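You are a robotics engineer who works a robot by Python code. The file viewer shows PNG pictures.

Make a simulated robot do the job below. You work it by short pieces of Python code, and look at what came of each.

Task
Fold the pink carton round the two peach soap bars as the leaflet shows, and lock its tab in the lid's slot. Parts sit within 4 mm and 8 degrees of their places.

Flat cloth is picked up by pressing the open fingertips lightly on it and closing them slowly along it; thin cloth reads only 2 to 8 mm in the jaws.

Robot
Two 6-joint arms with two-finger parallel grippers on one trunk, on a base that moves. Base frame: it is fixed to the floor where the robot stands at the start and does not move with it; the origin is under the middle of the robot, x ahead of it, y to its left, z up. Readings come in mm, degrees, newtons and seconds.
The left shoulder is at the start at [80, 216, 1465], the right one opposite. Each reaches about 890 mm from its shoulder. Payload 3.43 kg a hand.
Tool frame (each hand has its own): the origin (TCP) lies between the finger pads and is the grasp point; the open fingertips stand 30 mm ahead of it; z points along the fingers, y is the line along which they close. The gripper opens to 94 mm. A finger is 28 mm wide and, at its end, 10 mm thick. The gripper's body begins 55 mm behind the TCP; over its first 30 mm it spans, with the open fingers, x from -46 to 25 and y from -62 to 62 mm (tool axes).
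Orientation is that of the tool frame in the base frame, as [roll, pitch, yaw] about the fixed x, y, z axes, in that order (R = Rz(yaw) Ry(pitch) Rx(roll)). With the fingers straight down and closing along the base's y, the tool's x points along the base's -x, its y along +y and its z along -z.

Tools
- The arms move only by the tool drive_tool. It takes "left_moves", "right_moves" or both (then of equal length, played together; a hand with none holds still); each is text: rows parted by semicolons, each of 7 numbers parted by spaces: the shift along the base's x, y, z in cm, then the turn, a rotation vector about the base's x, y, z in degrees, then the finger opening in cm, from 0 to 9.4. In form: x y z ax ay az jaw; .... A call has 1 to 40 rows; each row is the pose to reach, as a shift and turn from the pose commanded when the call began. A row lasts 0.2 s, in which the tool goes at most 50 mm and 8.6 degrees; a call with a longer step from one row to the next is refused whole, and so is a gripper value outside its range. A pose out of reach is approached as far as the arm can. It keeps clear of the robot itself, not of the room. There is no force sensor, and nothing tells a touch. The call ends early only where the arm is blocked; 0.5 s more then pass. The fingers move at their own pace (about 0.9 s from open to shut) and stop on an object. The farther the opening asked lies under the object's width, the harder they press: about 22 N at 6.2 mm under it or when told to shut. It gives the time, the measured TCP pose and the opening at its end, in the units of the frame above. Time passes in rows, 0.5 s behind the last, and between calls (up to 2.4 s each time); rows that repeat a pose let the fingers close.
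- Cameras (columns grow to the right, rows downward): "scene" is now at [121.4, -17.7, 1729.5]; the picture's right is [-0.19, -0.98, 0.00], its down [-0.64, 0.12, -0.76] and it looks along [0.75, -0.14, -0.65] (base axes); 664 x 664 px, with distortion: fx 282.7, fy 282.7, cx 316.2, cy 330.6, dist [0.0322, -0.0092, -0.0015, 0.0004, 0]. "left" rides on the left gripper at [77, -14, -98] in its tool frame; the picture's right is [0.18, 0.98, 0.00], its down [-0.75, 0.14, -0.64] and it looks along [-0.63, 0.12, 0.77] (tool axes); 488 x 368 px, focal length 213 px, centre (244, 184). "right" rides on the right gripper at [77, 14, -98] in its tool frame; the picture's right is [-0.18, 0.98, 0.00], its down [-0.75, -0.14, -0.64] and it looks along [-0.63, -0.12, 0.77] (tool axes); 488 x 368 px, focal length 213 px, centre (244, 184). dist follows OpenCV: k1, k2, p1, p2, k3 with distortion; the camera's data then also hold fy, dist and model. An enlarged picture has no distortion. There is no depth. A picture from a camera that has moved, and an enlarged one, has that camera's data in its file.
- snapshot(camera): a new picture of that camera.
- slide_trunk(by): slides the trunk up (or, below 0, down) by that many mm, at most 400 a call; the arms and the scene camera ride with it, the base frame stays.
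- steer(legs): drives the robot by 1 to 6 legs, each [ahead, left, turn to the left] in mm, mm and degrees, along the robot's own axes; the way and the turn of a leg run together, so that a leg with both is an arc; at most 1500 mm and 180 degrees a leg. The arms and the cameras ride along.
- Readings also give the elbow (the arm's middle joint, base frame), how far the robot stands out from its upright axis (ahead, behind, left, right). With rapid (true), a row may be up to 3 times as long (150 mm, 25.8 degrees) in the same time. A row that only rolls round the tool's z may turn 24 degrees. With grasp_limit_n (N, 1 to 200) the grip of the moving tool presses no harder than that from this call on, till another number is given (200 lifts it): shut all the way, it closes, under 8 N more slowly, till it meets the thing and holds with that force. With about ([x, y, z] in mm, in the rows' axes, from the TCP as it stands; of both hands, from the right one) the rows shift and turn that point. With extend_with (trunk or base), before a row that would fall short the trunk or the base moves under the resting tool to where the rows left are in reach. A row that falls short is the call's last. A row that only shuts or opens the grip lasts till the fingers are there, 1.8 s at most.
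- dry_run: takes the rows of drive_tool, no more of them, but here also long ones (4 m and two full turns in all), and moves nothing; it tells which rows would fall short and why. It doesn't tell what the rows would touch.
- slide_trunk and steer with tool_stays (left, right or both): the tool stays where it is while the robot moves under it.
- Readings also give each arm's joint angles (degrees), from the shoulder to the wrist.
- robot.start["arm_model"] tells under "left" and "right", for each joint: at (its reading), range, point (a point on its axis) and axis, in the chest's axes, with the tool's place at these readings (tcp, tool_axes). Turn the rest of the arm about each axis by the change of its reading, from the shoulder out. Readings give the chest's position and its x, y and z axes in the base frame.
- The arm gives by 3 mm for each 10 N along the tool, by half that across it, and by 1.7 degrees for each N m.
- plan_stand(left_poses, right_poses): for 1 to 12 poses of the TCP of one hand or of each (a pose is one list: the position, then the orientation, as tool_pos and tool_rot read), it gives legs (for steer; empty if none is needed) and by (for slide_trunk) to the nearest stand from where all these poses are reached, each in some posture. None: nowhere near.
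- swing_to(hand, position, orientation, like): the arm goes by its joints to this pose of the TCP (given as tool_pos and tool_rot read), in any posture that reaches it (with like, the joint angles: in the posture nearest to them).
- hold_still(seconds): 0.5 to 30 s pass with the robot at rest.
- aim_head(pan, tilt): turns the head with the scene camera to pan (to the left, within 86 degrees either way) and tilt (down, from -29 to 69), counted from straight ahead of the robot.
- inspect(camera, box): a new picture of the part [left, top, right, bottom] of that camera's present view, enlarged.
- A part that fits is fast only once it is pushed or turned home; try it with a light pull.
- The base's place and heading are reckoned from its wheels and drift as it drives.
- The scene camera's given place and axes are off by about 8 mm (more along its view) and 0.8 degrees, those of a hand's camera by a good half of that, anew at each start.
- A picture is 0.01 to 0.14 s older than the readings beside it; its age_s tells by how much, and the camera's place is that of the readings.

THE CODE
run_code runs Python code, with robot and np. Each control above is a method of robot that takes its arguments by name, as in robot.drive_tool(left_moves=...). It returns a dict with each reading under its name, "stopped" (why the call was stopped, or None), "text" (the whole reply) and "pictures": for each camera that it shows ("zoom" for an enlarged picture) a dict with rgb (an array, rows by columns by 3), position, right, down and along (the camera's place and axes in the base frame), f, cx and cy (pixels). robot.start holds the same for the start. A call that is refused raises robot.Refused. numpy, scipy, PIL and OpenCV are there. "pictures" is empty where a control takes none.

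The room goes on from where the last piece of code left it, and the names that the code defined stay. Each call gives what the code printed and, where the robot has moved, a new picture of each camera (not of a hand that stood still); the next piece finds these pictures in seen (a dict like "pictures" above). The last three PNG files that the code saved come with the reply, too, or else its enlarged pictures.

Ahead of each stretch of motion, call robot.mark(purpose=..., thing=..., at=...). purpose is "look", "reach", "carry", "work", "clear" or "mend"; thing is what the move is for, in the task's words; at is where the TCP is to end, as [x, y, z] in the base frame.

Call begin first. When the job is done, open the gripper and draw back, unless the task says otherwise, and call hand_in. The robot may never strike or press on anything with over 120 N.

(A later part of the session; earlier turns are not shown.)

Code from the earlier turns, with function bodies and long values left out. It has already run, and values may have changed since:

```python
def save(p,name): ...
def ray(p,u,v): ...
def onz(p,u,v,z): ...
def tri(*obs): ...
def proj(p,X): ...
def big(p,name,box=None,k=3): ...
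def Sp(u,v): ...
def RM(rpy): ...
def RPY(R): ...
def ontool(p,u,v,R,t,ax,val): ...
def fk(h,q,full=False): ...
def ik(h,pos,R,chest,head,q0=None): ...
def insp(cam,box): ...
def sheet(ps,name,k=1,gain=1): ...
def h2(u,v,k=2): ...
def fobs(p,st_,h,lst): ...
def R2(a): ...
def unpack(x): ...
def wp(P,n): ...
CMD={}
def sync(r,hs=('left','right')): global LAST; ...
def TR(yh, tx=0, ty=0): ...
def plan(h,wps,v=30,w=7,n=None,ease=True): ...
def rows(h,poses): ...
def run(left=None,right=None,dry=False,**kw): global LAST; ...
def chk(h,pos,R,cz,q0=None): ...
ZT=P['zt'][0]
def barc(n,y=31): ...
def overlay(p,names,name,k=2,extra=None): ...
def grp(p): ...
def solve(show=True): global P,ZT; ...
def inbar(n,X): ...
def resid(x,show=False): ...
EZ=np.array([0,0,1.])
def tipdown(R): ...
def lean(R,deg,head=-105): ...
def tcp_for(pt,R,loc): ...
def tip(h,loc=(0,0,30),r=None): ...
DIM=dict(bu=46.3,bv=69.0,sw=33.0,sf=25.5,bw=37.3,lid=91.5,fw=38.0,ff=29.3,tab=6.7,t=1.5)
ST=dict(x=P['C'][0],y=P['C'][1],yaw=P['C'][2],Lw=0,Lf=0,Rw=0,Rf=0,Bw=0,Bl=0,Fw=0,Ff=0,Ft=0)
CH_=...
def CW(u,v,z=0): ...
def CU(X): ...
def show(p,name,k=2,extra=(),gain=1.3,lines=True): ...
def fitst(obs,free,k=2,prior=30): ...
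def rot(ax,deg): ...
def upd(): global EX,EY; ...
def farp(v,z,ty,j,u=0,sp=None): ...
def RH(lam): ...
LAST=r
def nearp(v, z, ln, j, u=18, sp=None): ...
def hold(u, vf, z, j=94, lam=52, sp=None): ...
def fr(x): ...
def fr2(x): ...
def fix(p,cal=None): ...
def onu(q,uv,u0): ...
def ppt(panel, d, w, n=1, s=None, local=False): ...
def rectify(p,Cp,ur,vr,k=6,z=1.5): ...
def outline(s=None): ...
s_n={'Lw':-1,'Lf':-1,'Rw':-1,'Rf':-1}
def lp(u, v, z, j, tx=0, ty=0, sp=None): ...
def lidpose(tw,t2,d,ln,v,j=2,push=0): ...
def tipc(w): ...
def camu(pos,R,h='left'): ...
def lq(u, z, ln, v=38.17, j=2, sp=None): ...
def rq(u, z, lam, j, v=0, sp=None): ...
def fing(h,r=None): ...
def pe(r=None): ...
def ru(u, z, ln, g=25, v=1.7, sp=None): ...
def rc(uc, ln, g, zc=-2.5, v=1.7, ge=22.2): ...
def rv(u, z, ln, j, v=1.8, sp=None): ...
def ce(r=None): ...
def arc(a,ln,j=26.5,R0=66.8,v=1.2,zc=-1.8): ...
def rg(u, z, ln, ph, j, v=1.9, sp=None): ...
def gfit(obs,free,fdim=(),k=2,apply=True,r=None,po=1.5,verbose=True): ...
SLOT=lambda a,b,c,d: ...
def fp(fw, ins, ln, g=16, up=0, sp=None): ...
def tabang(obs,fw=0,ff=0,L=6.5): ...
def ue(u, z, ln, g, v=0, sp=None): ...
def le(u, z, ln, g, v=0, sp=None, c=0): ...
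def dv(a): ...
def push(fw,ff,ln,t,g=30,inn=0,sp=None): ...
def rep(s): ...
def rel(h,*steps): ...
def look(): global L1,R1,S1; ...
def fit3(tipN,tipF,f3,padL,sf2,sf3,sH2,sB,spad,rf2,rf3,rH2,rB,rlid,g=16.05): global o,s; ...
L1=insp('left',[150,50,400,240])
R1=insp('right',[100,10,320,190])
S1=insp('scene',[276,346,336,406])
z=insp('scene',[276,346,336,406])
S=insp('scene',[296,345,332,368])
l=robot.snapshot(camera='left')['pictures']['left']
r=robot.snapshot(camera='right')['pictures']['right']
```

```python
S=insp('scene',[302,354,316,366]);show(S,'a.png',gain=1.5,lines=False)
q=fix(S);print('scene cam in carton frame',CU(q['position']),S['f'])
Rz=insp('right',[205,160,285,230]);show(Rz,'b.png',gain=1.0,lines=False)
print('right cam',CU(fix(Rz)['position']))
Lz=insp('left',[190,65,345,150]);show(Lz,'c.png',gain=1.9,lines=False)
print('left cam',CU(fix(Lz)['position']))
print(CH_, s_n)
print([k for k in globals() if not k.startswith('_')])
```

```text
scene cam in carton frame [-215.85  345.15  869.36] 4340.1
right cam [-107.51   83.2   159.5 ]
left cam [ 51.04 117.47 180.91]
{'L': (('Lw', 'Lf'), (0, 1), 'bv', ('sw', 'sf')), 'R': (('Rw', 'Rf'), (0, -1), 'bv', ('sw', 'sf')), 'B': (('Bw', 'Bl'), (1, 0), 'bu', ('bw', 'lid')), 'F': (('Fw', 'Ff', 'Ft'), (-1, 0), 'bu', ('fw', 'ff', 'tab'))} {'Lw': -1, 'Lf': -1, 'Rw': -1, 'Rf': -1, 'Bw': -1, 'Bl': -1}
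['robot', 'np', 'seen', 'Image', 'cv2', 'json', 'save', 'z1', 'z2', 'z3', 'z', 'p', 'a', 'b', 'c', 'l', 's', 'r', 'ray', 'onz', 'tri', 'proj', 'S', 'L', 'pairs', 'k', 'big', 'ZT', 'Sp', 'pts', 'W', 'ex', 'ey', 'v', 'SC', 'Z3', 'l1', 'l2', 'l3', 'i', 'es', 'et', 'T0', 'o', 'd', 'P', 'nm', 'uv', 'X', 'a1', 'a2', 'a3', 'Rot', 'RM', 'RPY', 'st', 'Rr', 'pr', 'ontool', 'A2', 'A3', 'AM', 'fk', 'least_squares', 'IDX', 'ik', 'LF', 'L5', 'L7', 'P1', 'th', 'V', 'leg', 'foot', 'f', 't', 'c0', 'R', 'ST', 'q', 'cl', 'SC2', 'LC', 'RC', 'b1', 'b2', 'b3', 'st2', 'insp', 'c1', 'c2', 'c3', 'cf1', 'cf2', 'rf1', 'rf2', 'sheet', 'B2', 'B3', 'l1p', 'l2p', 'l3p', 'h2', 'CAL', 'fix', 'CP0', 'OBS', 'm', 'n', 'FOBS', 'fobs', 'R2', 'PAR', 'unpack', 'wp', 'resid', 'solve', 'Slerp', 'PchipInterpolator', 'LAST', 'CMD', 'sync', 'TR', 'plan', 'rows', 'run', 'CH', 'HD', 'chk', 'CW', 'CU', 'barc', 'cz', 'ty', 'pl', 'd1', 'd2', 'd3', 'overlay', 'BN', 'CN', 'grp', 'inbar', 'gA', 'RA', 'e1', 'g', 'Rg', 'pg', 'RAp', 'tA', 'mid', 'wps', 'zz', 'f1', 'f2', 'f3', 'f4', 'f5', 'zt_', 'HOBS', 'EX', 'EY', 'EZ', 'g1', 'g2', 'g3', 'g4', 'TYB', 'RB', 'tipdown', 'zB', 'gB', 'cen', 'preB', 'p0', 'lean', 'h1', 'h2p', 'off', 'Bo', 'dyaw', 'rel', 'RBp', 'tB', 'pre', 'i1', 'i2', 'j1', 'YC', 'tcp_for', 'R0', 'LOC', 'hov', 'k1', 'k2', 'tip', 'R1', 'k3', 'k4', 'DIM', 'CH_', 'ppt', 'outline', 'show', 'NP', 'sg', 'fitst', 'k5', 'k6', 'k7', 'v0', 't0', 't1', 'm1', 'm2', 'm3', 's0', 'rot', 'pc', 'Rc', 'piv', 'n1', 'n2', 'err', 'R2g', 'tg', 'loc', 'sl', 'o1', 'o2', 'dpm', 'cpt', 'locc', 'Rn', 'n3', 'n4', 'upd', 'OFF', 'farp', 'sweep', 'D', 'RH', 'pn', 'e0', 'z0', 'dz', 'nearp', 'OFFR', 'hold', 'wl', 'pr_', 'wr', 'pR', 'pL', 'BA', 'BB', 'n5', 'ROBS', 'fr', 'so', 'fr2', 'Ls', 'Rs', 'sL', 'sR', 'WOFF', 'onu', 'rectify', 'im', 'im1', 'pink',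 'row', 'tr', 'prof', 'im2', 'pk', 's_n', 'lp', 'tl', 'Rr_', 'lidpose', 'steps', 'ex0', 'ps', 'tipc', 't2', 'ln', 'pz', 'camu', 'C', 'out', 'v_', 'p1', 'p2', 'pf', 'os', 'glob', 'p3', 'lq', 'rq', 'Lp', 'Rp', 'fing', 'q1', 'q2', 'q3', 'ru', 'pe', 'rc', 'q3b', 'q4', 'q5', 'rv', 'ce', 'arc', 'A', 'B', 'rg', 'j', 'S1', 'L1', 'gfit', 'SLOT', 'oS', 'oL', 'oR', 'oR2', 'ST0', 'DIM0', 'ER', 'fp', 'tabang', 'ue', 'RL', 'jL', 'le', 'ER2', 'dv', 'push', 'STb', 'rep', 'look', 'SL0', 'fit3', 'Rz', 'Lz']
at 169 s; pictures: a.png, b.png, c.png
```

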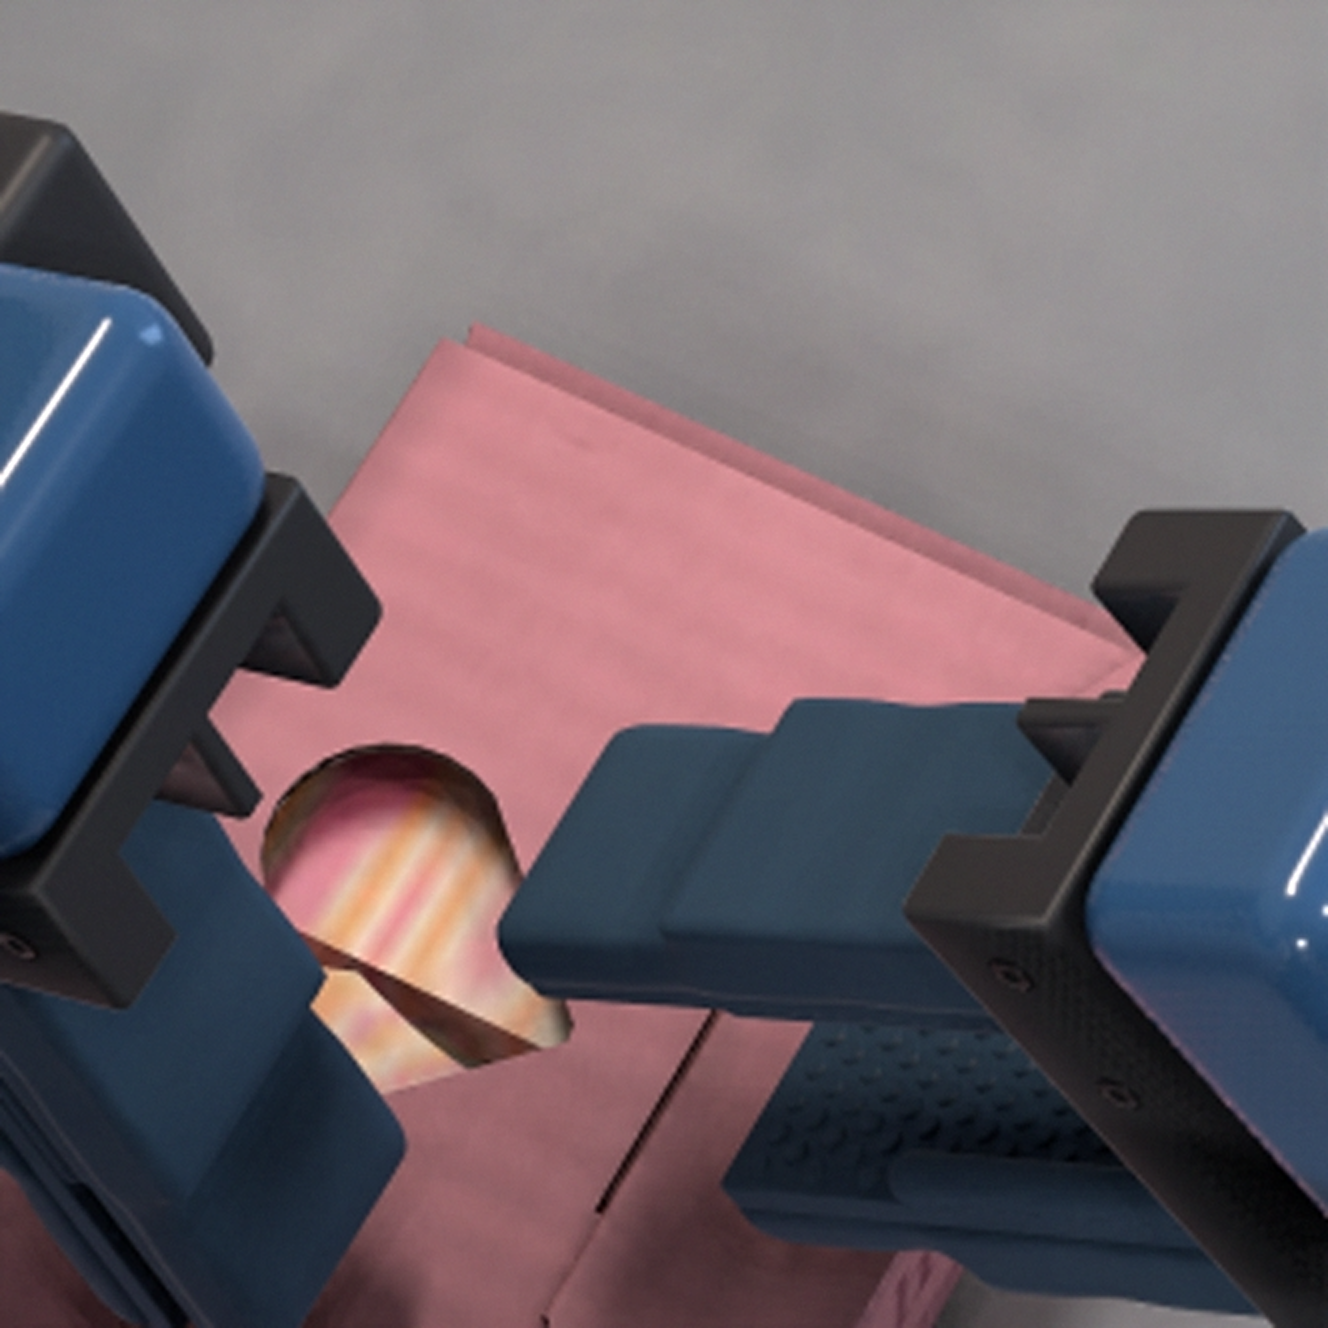

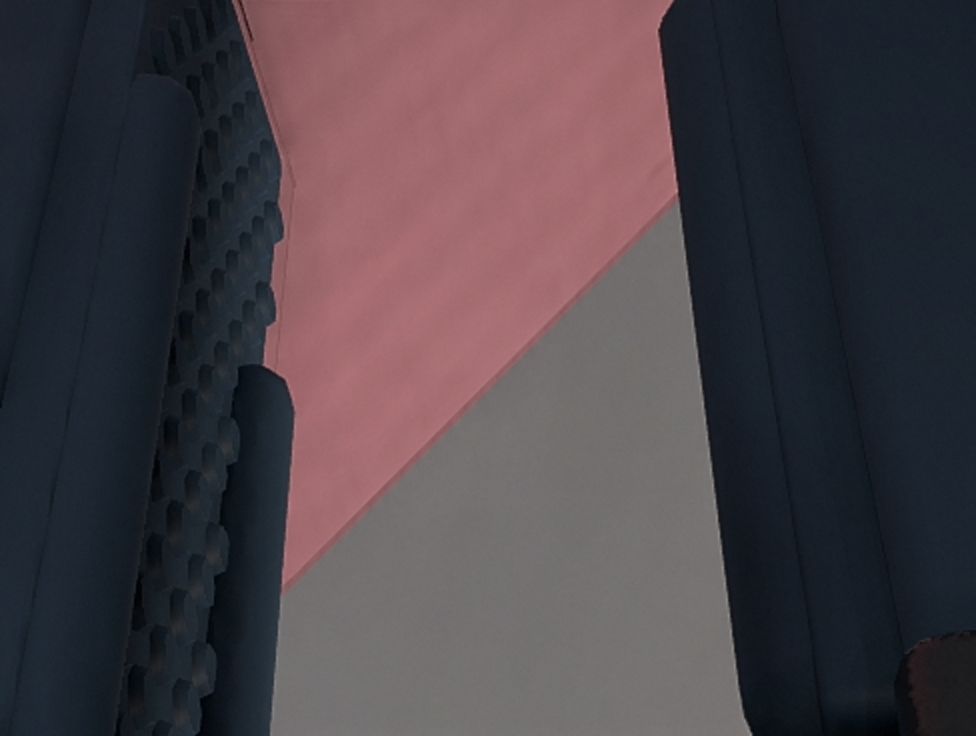

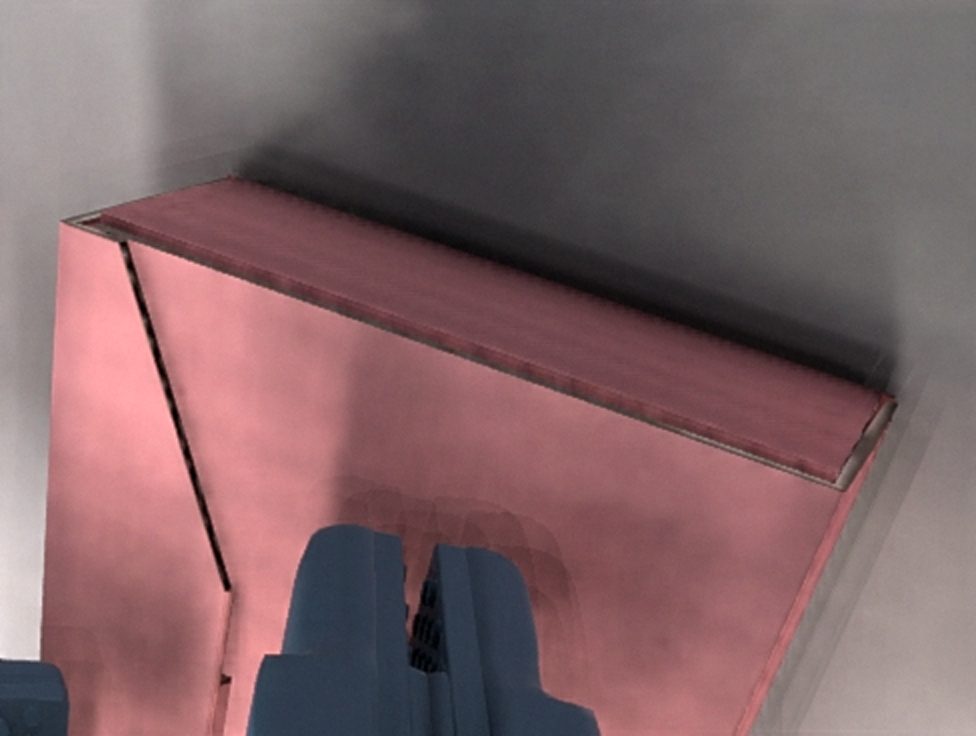

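```python
from scipy.ndimage import map_coordinates, gaussian_filter1d
def profv(p,u0,u1,z,vs):
    q=fix(p);out=[]
    for u in np.linspace(u0,u1,25):
        uv=np.array([proj(q,CW(u,v,z)) for v in vs])
        out.append([map_coordinates(p['rgb'][...,c].astype(float),[uv[:,1],uv[:,0]],order=1) for c in range(3)])
    return np.mean(out,0)
vs=np.arange(-62,-80,-.05)
res={}
for nm,p,rng in (('scene',S,[(30,40),(5,15),(-25,-15)]),('right',Rz,[(25,35),(5,15),(-20,-10)])):
    for u0,u1 in rng:
        pr=profv(p,u0,u1,37,vs)
        g=gaussian_filter1d(pr[1],3,order=1);rg_=gaussian_filter1d(pr[0]-pr[1],3,order=1)
        i1=np.argmin(g);i2=np.argmin(rg_)
        print(nm,u0,u1,'lid edge',vs[i1].round(2),'outer',vs[i2].round(2),'w',(vs[i1]-vs[i2]).round(2))
        res.setdefault(nm,[]).append(vs[i1]-vs[i2])
# apparent width w = dv - dz*cot(el)
cs=CU(fix(S)['position']);cr=CU(fix(Rz)['position'])
ks=(cs[1]+70)/(cs[2]-37);kr=(cr[1]+70)/(cr[2]-37)
ws=np.mean(res['scene']);wr=np.mean(res['right'])
dz=(ws-wr)/(kr-ks);dv=ws+dz*ks
print('ks,kr',ks,kr,'dv',dv,'dz',dz)
```

```text
scene 30 40 lid edge -68.75 outer -72.15 w 3.4
scene 5 15 lid edge -69.0 outer -72.35 w 3.35
scene -25 -15 lid edge -69.25 outer -72.6 w 3.35
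right 25 35 lid edge -67.25 outer -68.4 w 1.15
right 5 15 lid edge -67.5 outer -68.5 w 1.0
right -20 -10 lid edge -67.65 outer -68.7 w 1.05
ks,kr 0.4987637021233176 1.2506146926178086 dv 4.892443089637046 dz 3.059116805162634
at 169 s; pictures: none, as the robot has not moved
```

```python
for k in ['BN','CN','BA','BB','tA','tB','TYB']:
    print(k,globals()[k])
# near side
vs2=np.arange(60,80,.05)
for nm,p in (('left',Lz),):
    for u0,u1 in [(25,35),(-5,5),(-30,-20)]:
        pr=profv(p,u0,u1,37,vs2)
        print(nm,u0,[(round(v,1),int(a)) for v,a in zip(vs2[120:280:5],pr[0][120:280:5])])
W_=insp('scene',[292,360,322,390]);show(W_,'a.png',gain=1.6,lines=False)
Rw=insp('right',[222,95,275,155]);show(Rw,'b.png',gain=1.2,lines=False)
```

```text
BN ['A1', 'A2', 'A3', 'A4', 'A2b', 'B1', 'B2', 'B3', 'B4', 'B1b', 'B2b']
CN ['lidL', 'lidR', 'bFL', 'bFR', 'bNL', 'bNR', 'f2L', 'f2R', 'f3L', 'f3R', 'tabL', 'tabR', 'tab2L', 'tab2R', 'sfarL', 'sfarR', 'snearL', 'snearR', 'slotfL', 'slotfR', 'slotnL', 'slotnR']
BA [array([44.08, 66.16, 26.5 ]), array([-43.29,  64.66,  26.5 ]), array([44.55,  8.77, 26.5 ])]
BB [array([44.8, -3.5, 26.5]), array([-43.32,  -3.19,  26.5 ]), array([ 45.03, -60.94,  26.5 ])]
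tA [ 855.32 -156.39  921.95]
tB [ 829.83 -202.38  900.2 ]
TYB -32
left 25 [(np.float64(66.0), 87), (np.float64(66.2), 87), (np.float64(66.5), 88), (np.float64(66.7), 88), (np.float64(67.0), 88), (np.float64(67.2), 88), (np.float64(67.5), 87), (np.float64(67.7), 66), (np.float64(68.0), 49), (np.float64(68.2), 58), (np.float64(68.5), 51), (np.float64(68.7), 52), (np.float64(69.0), 56), (np.float64(69.2), 59), (np.float64(69.5), 59), (np.float64(69.7), 65), (np.float64(70.0), 65), (np.float64(70.2), 62), (np.float64(70.5), 61), (np.float64(70.7), 60), (np.float64(71.0), 60), (np.float64(71.2), 60), (np.float64(71.5), 61), (np.float64(71.7), 62), (np.float64(72.0), 64), (np.float64(72.2), 63), (np.float64(72.5), 62), (np.float64(72.7), 62), (np.float64(73.0), 61), (np.float64(73.2), 61), (np.float64(73.5), 63), (np.float64(73.7), 64)]
left -5 [(np.float64(66.0), 80), (np.float64(66.2), 81), (np.float64(66.5), 82), (np.float64(66.7), 82), (np.float64(67.0), 83), (np.float64(67.2), 82), (np.float64(67.5), 66), (np.float64(67.7), 44), (np.float64(68.0), 42), (np.float64(68.2), 46), (np.float64(68.5), 51), (np.float64(68.7), 54), (np.float64(69.0), 58), (np.float64(69.2), 58), (np.float64(69.5), 62), (np.float64(69.7), 63), (np.float64(70.0), 60), (np.float64(70.2), 58), (np.float64(70.5), 58), (np.float64(70.7), 58), (np.float64(71.0), 58), (np.float64(71.2), 59), (np.float64(71.5), 60), (np.float64(71.7), 60), (np.float64(72.0), 61), (np.float64(72.2), 60), (np.float64(72.5), 59), (np.float64(72.7), 59), (np.float64(73.0), 59), (np.float64(73.2), 59), (np.float64(73.5), 60), (np.float64(73.7), 61)]
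left -30 [(np.float64(66.0), 119), (np.float64(66.2), 119), (np.float64(66.5), 119), (np.float64(66.7), 119), (np.float64(67.0), 119), (np.float64(67.2), 104), (np.float64(67.5), 61), (np.float64(67.7), 45), (np.float64(68.0), 47), (np.float64(68.2), 50), (np.float64(68.5), 52), (np.float64(68.7), 57), (np.float64(69.0), 59), (np.float64(69.2), 64), (np.float64(69.5), 67), (np.float64(69.7), 64), (np.float64(70.0), 63), (np.float64(70.2), 62), (np.float64(70.5), 62), (np.float64(70.7), 62), (np.float64(71.0), 63), (np.float64(71.2), 64), (np.float64(71.5), 66), (np.float64(71.7), 66), (np.float64(72.0), 66), (np.float64(72.2), 66), (np.float64(72.5), 66), (np.float64(72.7), 65), (np.float64(73.0), 66), (np.float64(73.2), 66), (np.float64(73.5), 67), (np.float64(73.7), 68)]
at 169 s; pictures: a.png, b.png
```

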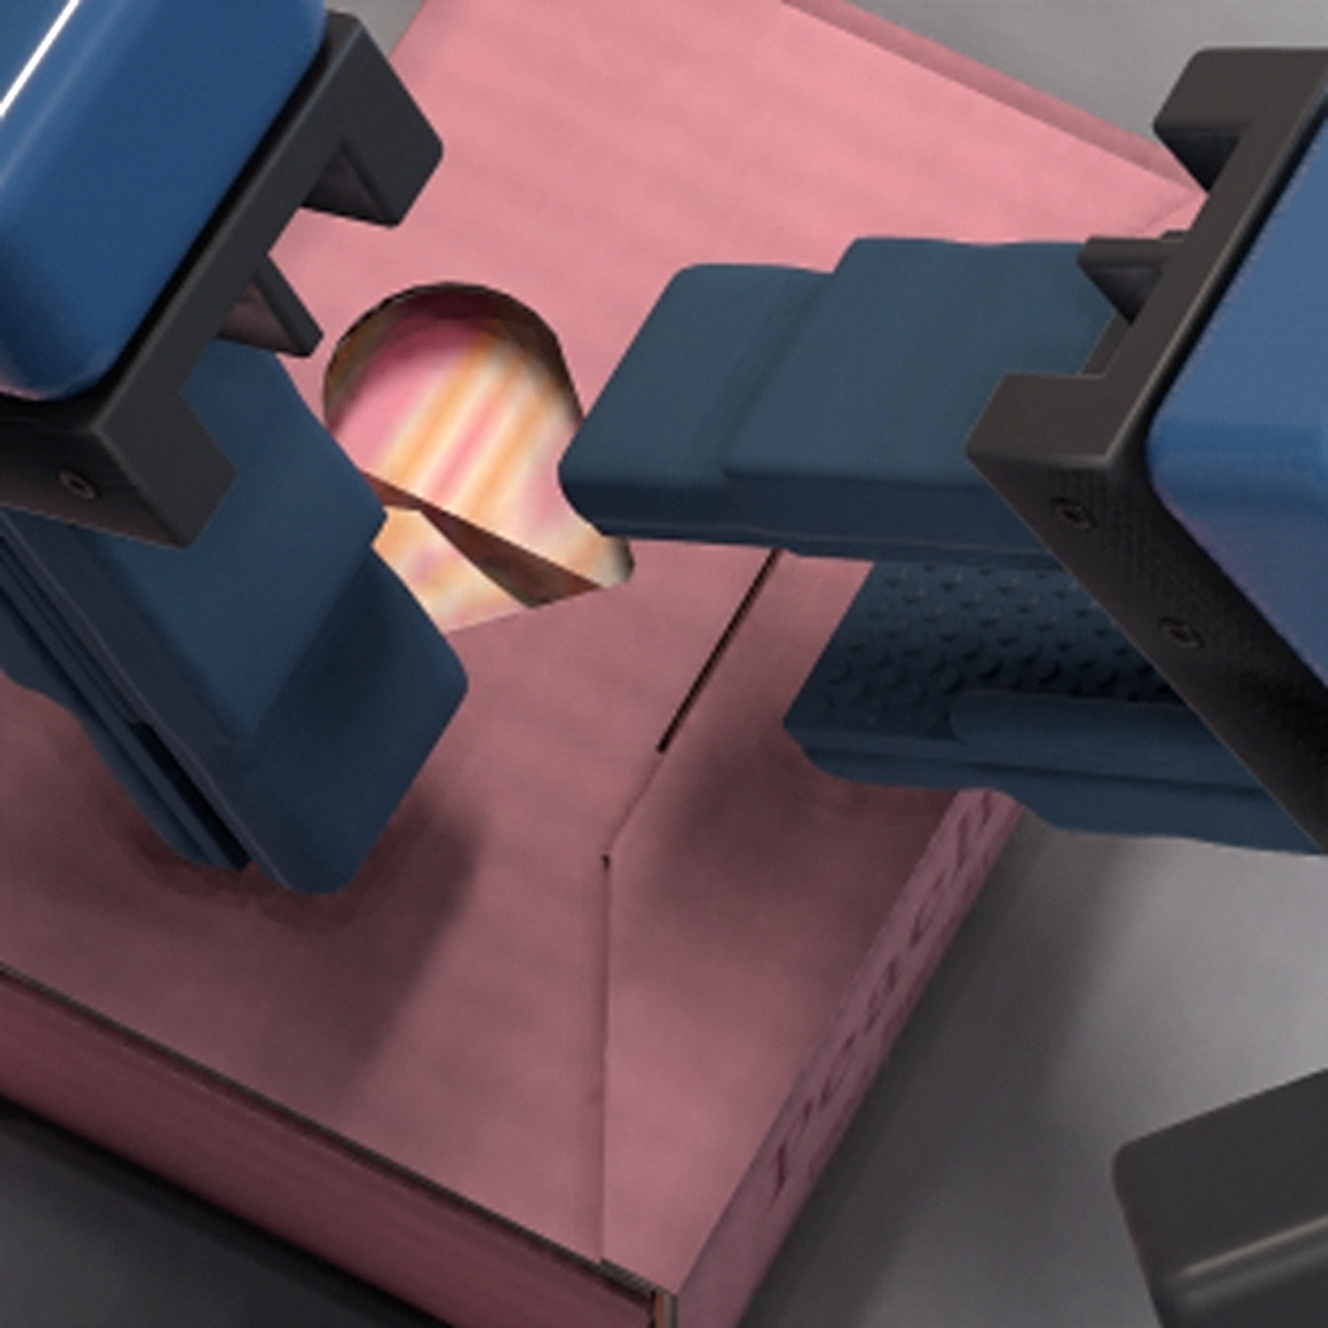

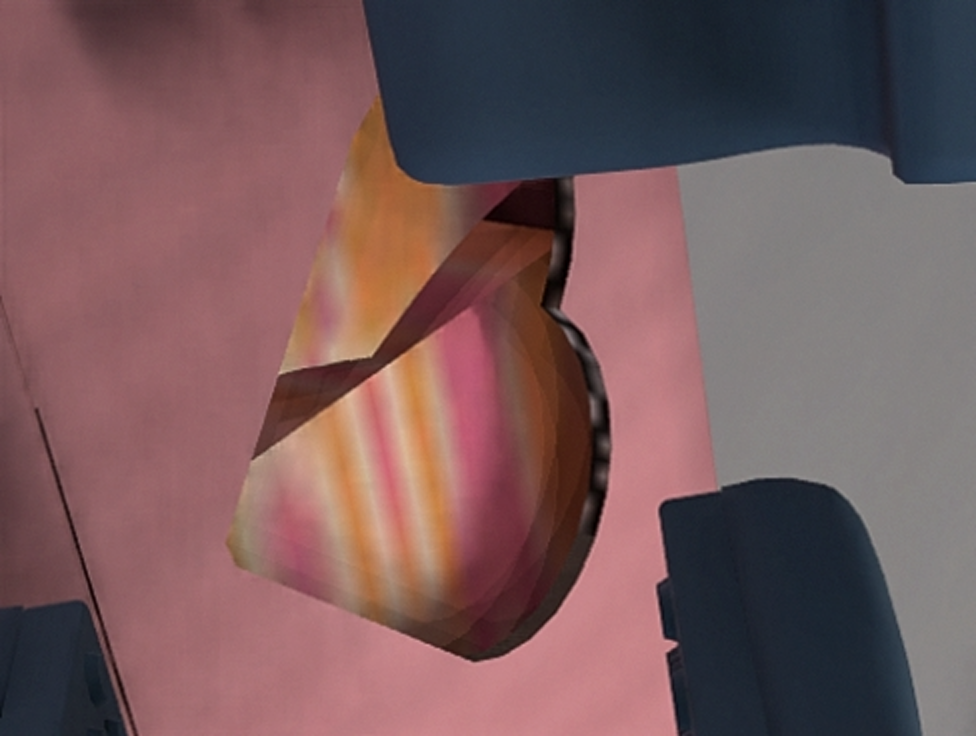

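```python
def at(p,x,y,z,k=2):
    q=fix(p);u=(x+.5)/k-.5;v=(y+.5)/k-.5
    d=q['along']+q['right']*(u-q['cx'])/q['f']+q['down']*(v-q['cy'])/q['f']
    t=(ZT+z-q['position'][2])/d[2];return CU(q['position']+t*d)
for nm,p,pts_ in (('scene',W_,[(362,472),(600,587),(420,511),(535,605),(384,509)]),('right',Rw,[(250,460),(487,302),(373,357),(484,219),(279,374)])):
    for x,y in pts_: print(nm,(x,y),at(p,x,y,26.5))
print('heart tip',at(W_,632,578,37),at(Rw,230,560,37))
print('slot end',at(W_,660,750,37))
```

```text
scene (362, 472) [28.66 -1.91 26.5 ]
scene (600, 587) [-0.51 -2.11 26.5 ]
scene (420, 511) [20.86 -0.83 26.5 ]
scene (535, 605) [ 4.57  2.99 26.5 ]
scene (384, 509) [24.38  0.78 26.5 ]
right (250, 460) [ 8.72 -0.77 26.5 ]
right (487, 302) [36.54 -1.29 26.5 ]
right (373, 357) [23.09  0.46 26.5 ]
right (484, 219) [37.82  4.9  26.5 ]
right (279, 374) [13.4   3.73 26.5 ]
heart tip [-5.65 -0.29 37.  ] [-4.34  0.38 37.  ]
slot end [-17.78  15.56  37.  ]
at 169 s; pictures: none, as the robot has not moved
```

```python
pR,RR_,jR=CMD['right'];pL,RL_,jL_=CMD['left']
print('left tip',CU(pL+RL_@[0,0,30]),'x axis',R2(ST['yaw']).T@RL_[:,0],'y',R2(ST['yaw']).T@RL_[:,1])
print('right centre',CU(pR+RR_@[0,0,30]),'x axis',R2(ST['yaw']).T@RR_[:,0],'y',R2(ST['yaw']).T@RR_[:,1])
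for s_ in (15,25): print('right lower finger',s_,CU(pR+RR_@[0,-s_,30]))
def rlow(u,v,z,sp=None):   # centre of the lower finger's tip
    w=(tcp_for(CW(u,v,z),RR_,(0,-20,30)),RR_,jR);return w+((sp,) if sp else ())
c0=CU(pR+RR_@[0,-20,30]);print(c0)
Lw_=[lq(5,50,26,v=72),lq(0,45,26,v=87),lq(-3,24,26,v=87)]
Rw_=[rlow(-12,-70,52),rlow(2,-91,46),rlow(8,-91,24)]
Rp=plan('right',Rw_,v=22);Lp=plan('left',Lw_,n=len(Rp))
for a,b in zip(Lp,Rp): print(CU(a[0]+a[1]@[0,0,30]),CU(b[0]+b[1]@[0,-20,30]))
run(left=Lp,right=Rp,dry=True);
```

```text
left tip [ 9.9  38.17 49.5 ] x axis [-0.  1.  0.] y [ 0.9   0.   -0.44]
right centre [-20.57   1.    64.27] x axis [0. 1. 0.] y [ 0.64 -0.    0.77]
right lower finger 15 [-30.21   1.    52.78]
right lower finger 25 [-36.64   1.    45.12]
[-33.42   1.    48.95]
[ 9.58 44.39 49.72] [-32.09  -9.75  50.05]
[ 8.27 56.49 49.95] [-27.78 -30.29  51.39]
[ 6.02 68.08 50.  ] [-21.41 -49.62  51.91]
[ 2.27 80.65 48.6 ] [-13.13 -67.85  52.  ]
[-0.22 87.32 43.22] [ -1.2  -87.27  48.79]
[-1.72 87.55 31.78] [  5.2  -91.76  36.44]
[-3. 87. 24.] [  8. -91.  24.]
7 rows: every row is in reach
at 169 s; pictures: scene
```

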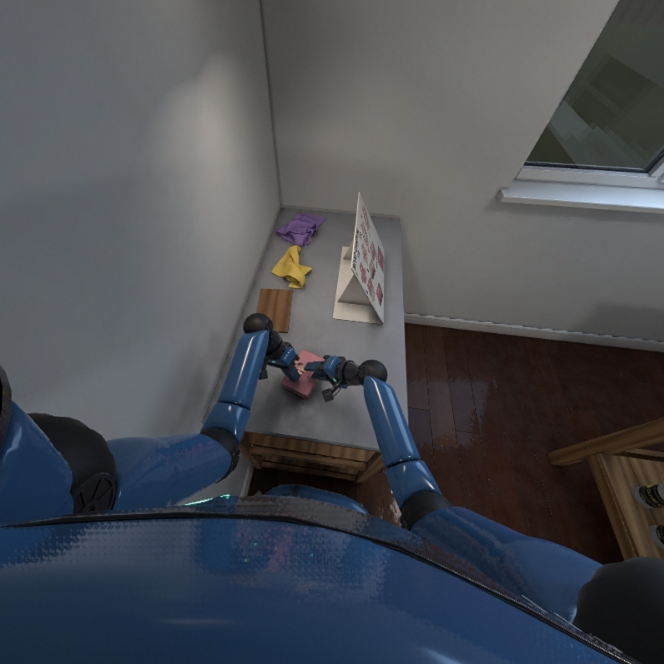

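```python
sc=robot.snapshot(camera='scene')['pictures']['scene'];sc['cam']='scene';q=fix(sc)
for nm,(x,y) in dict(leafL=(334,319),leafR=(384,323),boardN=(289,332)).items(): print(nm,CU(onz(q,x,y,ZT)),onz(q,x,y,ZT))
p_,R_,_=Rw_[-1]
for d_ in (0,100,200,260): print(d_,CU(p_+R_@[0,0,-d_]),p_+R_@[0,0,-d_])
print(CU(LAST['right_elbow']) if 'right_elbow' in LAST else [k for k in LAST])
z=insp('scene',[270,280,410,420]);show(z,'a.png',k=1,gain=1.4,lines=False)
```

```text
leafL [  17.78 -262.26    0.  ] [ 685.39 -426.22  861.52]
leafR [-157.55 -335.03    0.  ] [ 496.45 -407.79  861.52]
boardN [ 138.47 -129.2     0.  ] [ 854.54 -365.73  861.52]
0 [ -2.13 -91.    58.6 ] [ 748.53 -265.78  920.12]
100 [-78.73 -91.   122.88] [ 680.96 -229.69  984.4 ]
200 [-155.33  -91.    187.16] [ 613.39 -193.59 1048.68]
260 [-201.3   -91.    225.73] [ 572.85 -171.94 1087.25]
[-395.23  247.72  279.58]
at 169 s; pictures: a.png
```

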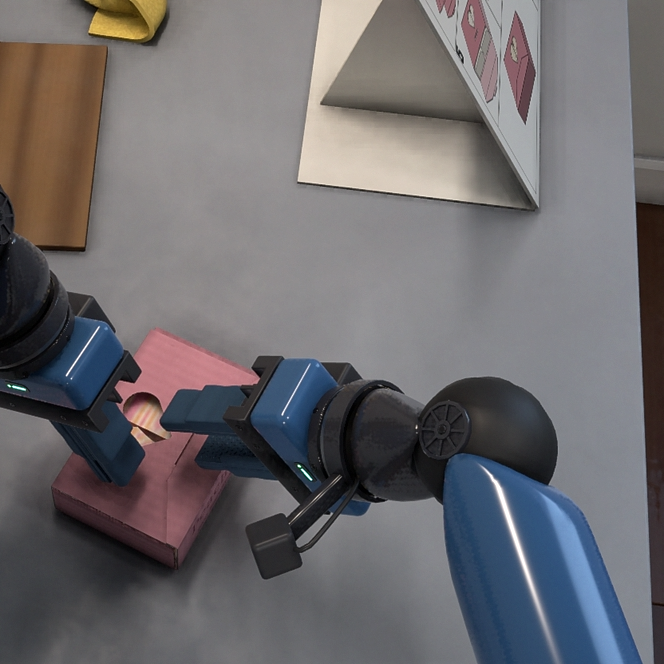

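```python
for x,y in [(280,208),(262,258),(240,320)]: print(onz(q,x,y,ZT))
print(LAST['left_elbow'],LAST['right_elbow'],LAST['chest position'])
p_,R_,_=Lw_[-1]
for d_ in (0,100,200,260): print(d_,p_+R_@[0,0,-d_])
print('cam',p_+R_@[77,-14,-98])
```

```text
[  939.2  -1144.25   861.52]
[ 994.65 -764.38  861.52]
[1042.85 -420.01  861.52]
[958.4, 109.4, 1145.0] [561.4, 218.2, 1141.1] [777.5, 325.0, 1496.5]
0 [ 843.23 -114.57  912.48]
100 [ 881.89 -135.22 1002.36]
200 [ 920.56 -155.88 1092.24]
260 [ 943.76 -168.27 1146.17]
cam [ 906.3   -60.97 1006.7 ]
at 169 s; pictures: none, as the robot has not moved
```

```python
robot.mark(purpose='reach',thing='side walls of the pink carton',at=Rw_[-1][0].tolist())
Rp=plan('right',Rw_,v=20);Lp=plan('left',Lw_,n=len(Rp))
run(left=Lp,right=Rp)
print(CU(tip('left')),CU(tip('right',(0,-20,30))))
S=insp('scene',[276,346,336,406]);show(S,'a.png',gain=1.5,lines=False)
Rz=insp('right',[150,80,330,215]);show(Rz,'b.png',gain=1.1,lines=False)
Lz=insp('left',[165,100,345,235]);show(Lz,'c.png',gain=1.9,lines=False)
```

```text
8 rows t 171.1 stopped None chest z 1496.5
left [842.9, -114.4, 910.5] err [-0.33  0.17 -1.98] rot err [-0.04  0.14 -0.29] open 2.2 q [4.3, 1.3, 0.0, 88.3, 24.6, -98.4, -18.7]
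right [746.9, -266.9, 920.9] err [-1.63 -1.12  0.78] rot err [-0.22  0.01  0.01] open 29.8 q [-19.0, 27.9, 0.0, 42.6, 53.9, -51.0, 6.6]
["left joints allow a turn about the tool's z of: [150.0, -190.0]", "right joints allow a turn about the tool's z of: [160.0, -180.0]"]
[-3.42 87.01 22.04] [  7.15 -92.87  24.8 ]
at 171 s; pictures: scene, right, left, a.png, b.png, c.png
```

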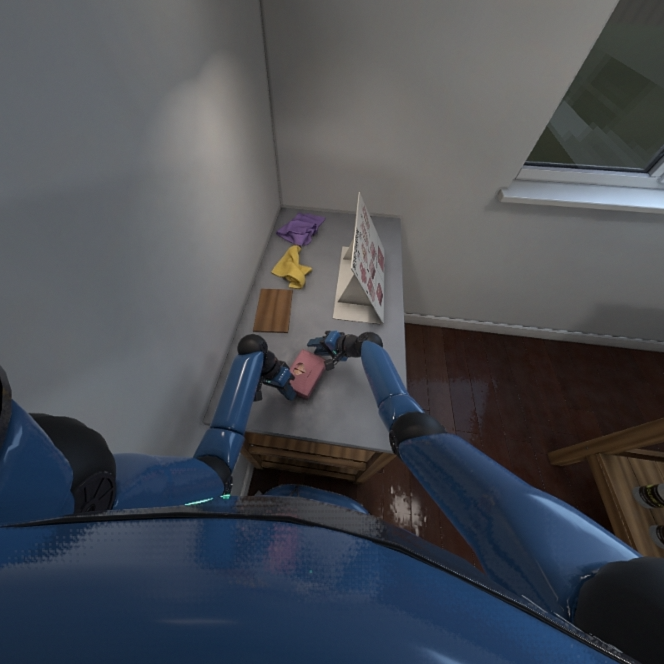

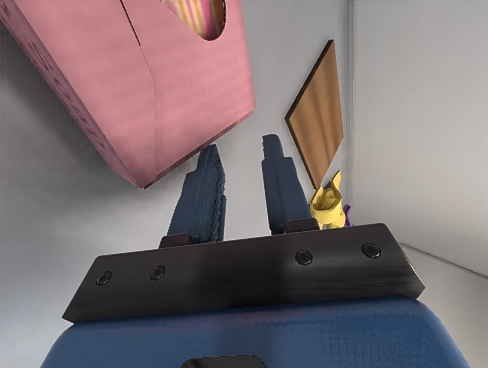

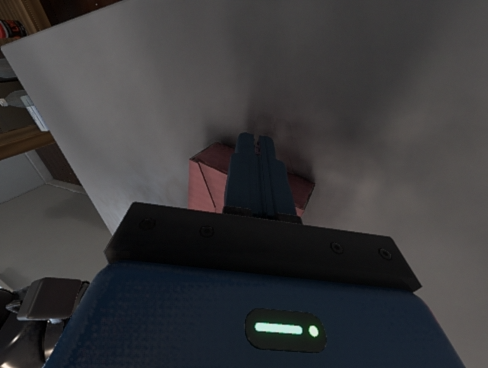

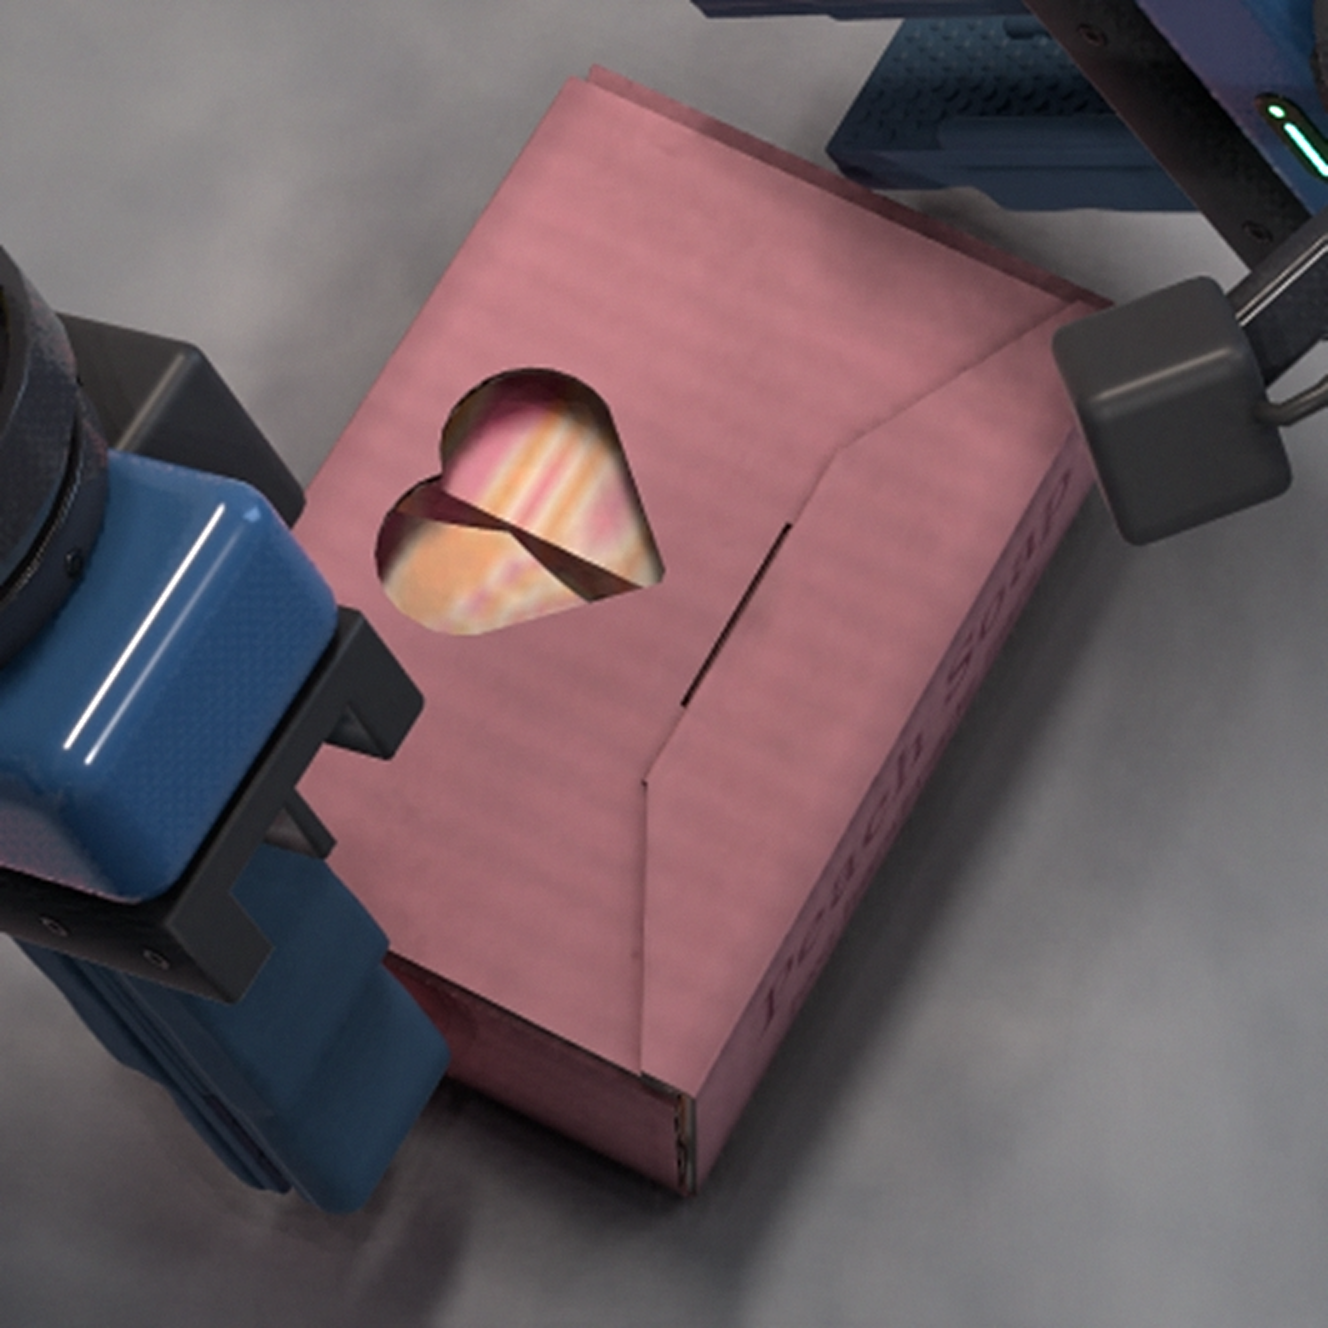

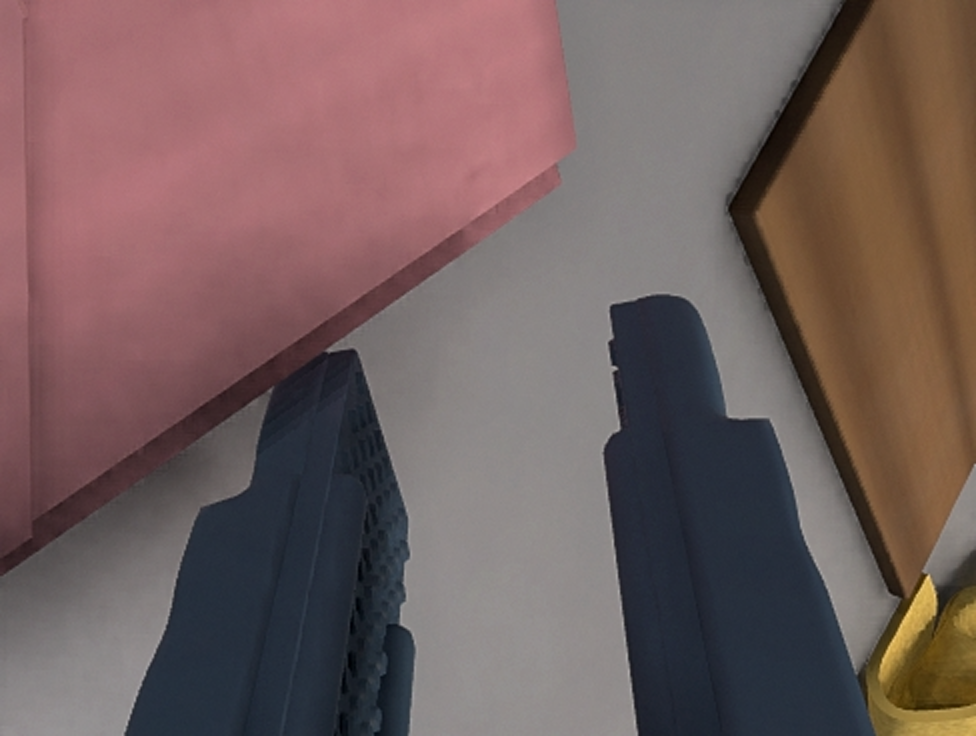

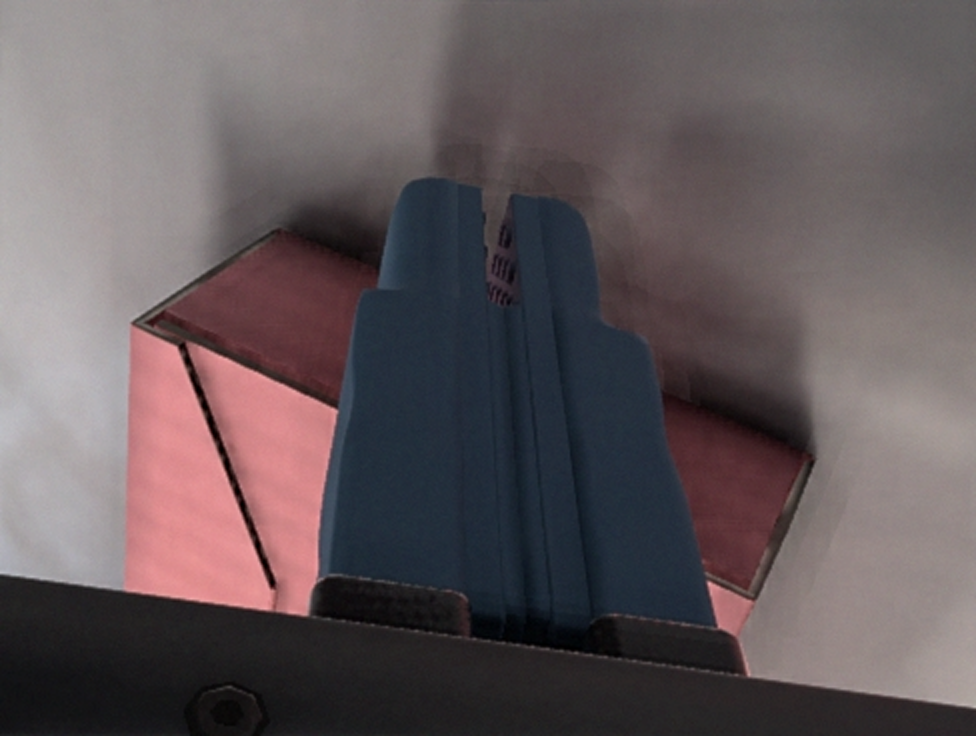

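```python
robot.mark(purpose='work',thing='far side wall of the pink carton',at=rlow(8,-82.5,24)[0].tolist())
Rp=plan('right',[rlow(8,-82.5,24)],n=5);Lp=plan('left',[lq(-3,24,26,v=84.5)],n=3)
run(left=Lp,right=Rp)
print(CU(tip('left')),CU(tip('right',(0,-20,30))))
def strip():
    global S,Rz
    S=insp('scene',[276,346,336,406]);show(S,'a.png',gain=1.5,lines=False)
    Rz=insp('right',[150,80,330,215]);show(Rz,'b.png',gain=1.1,lines=False)
    vs=np.arange(-58,-80,-.05)
    for u0,u1 in [(33,42),(-35,-28)]:
        pr=profv(S,u0,u1,37,vs);g=gaussian_filter1d(pr[0],3,order=1);rg_=gaussian_filter1d(pr[0]-pr[1],3,order=1)
        i1=np.argmin(g);i2=np.argmin(rg_);print(u0,u1,'edge by red',vs[i1].round(2),'by colour',vs[i2].round(2))
strip()
```

```text
5 rows t 172.5 stopped None chest z 1496.5
left [841.8, -118.2, 911.3] err [-0.25 -1.43 -1.18] rot err [-0.04  0.14 -0.29] open 2.2 q [4.1, 1.7, 0.0, 87.9, 24.6, -98.3, -18.5]
right [751.8, -258.2, 920.8] err [-0.73  0.09  0.68] rot err [-0.18  0.09  0.01] open 29.8 q [-19.7, 25.7, 0.0, 46.4, 52.7, -51.4, 8.7]
["left joints allow a turn about the tool's z of: [150.0, -190.0]", "right joints allow a turn about the tool's z of: [160.0, -180.0]"]
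[-2.6  83.14 22.84] [  7.31 -82.89  24.68]
33 42 edge by red -67.75 by colour -67.7
-35 -28 edge by red -76.2 by colour -68.2
at 172 s; pictures: scene, right, a.png, b.png
```

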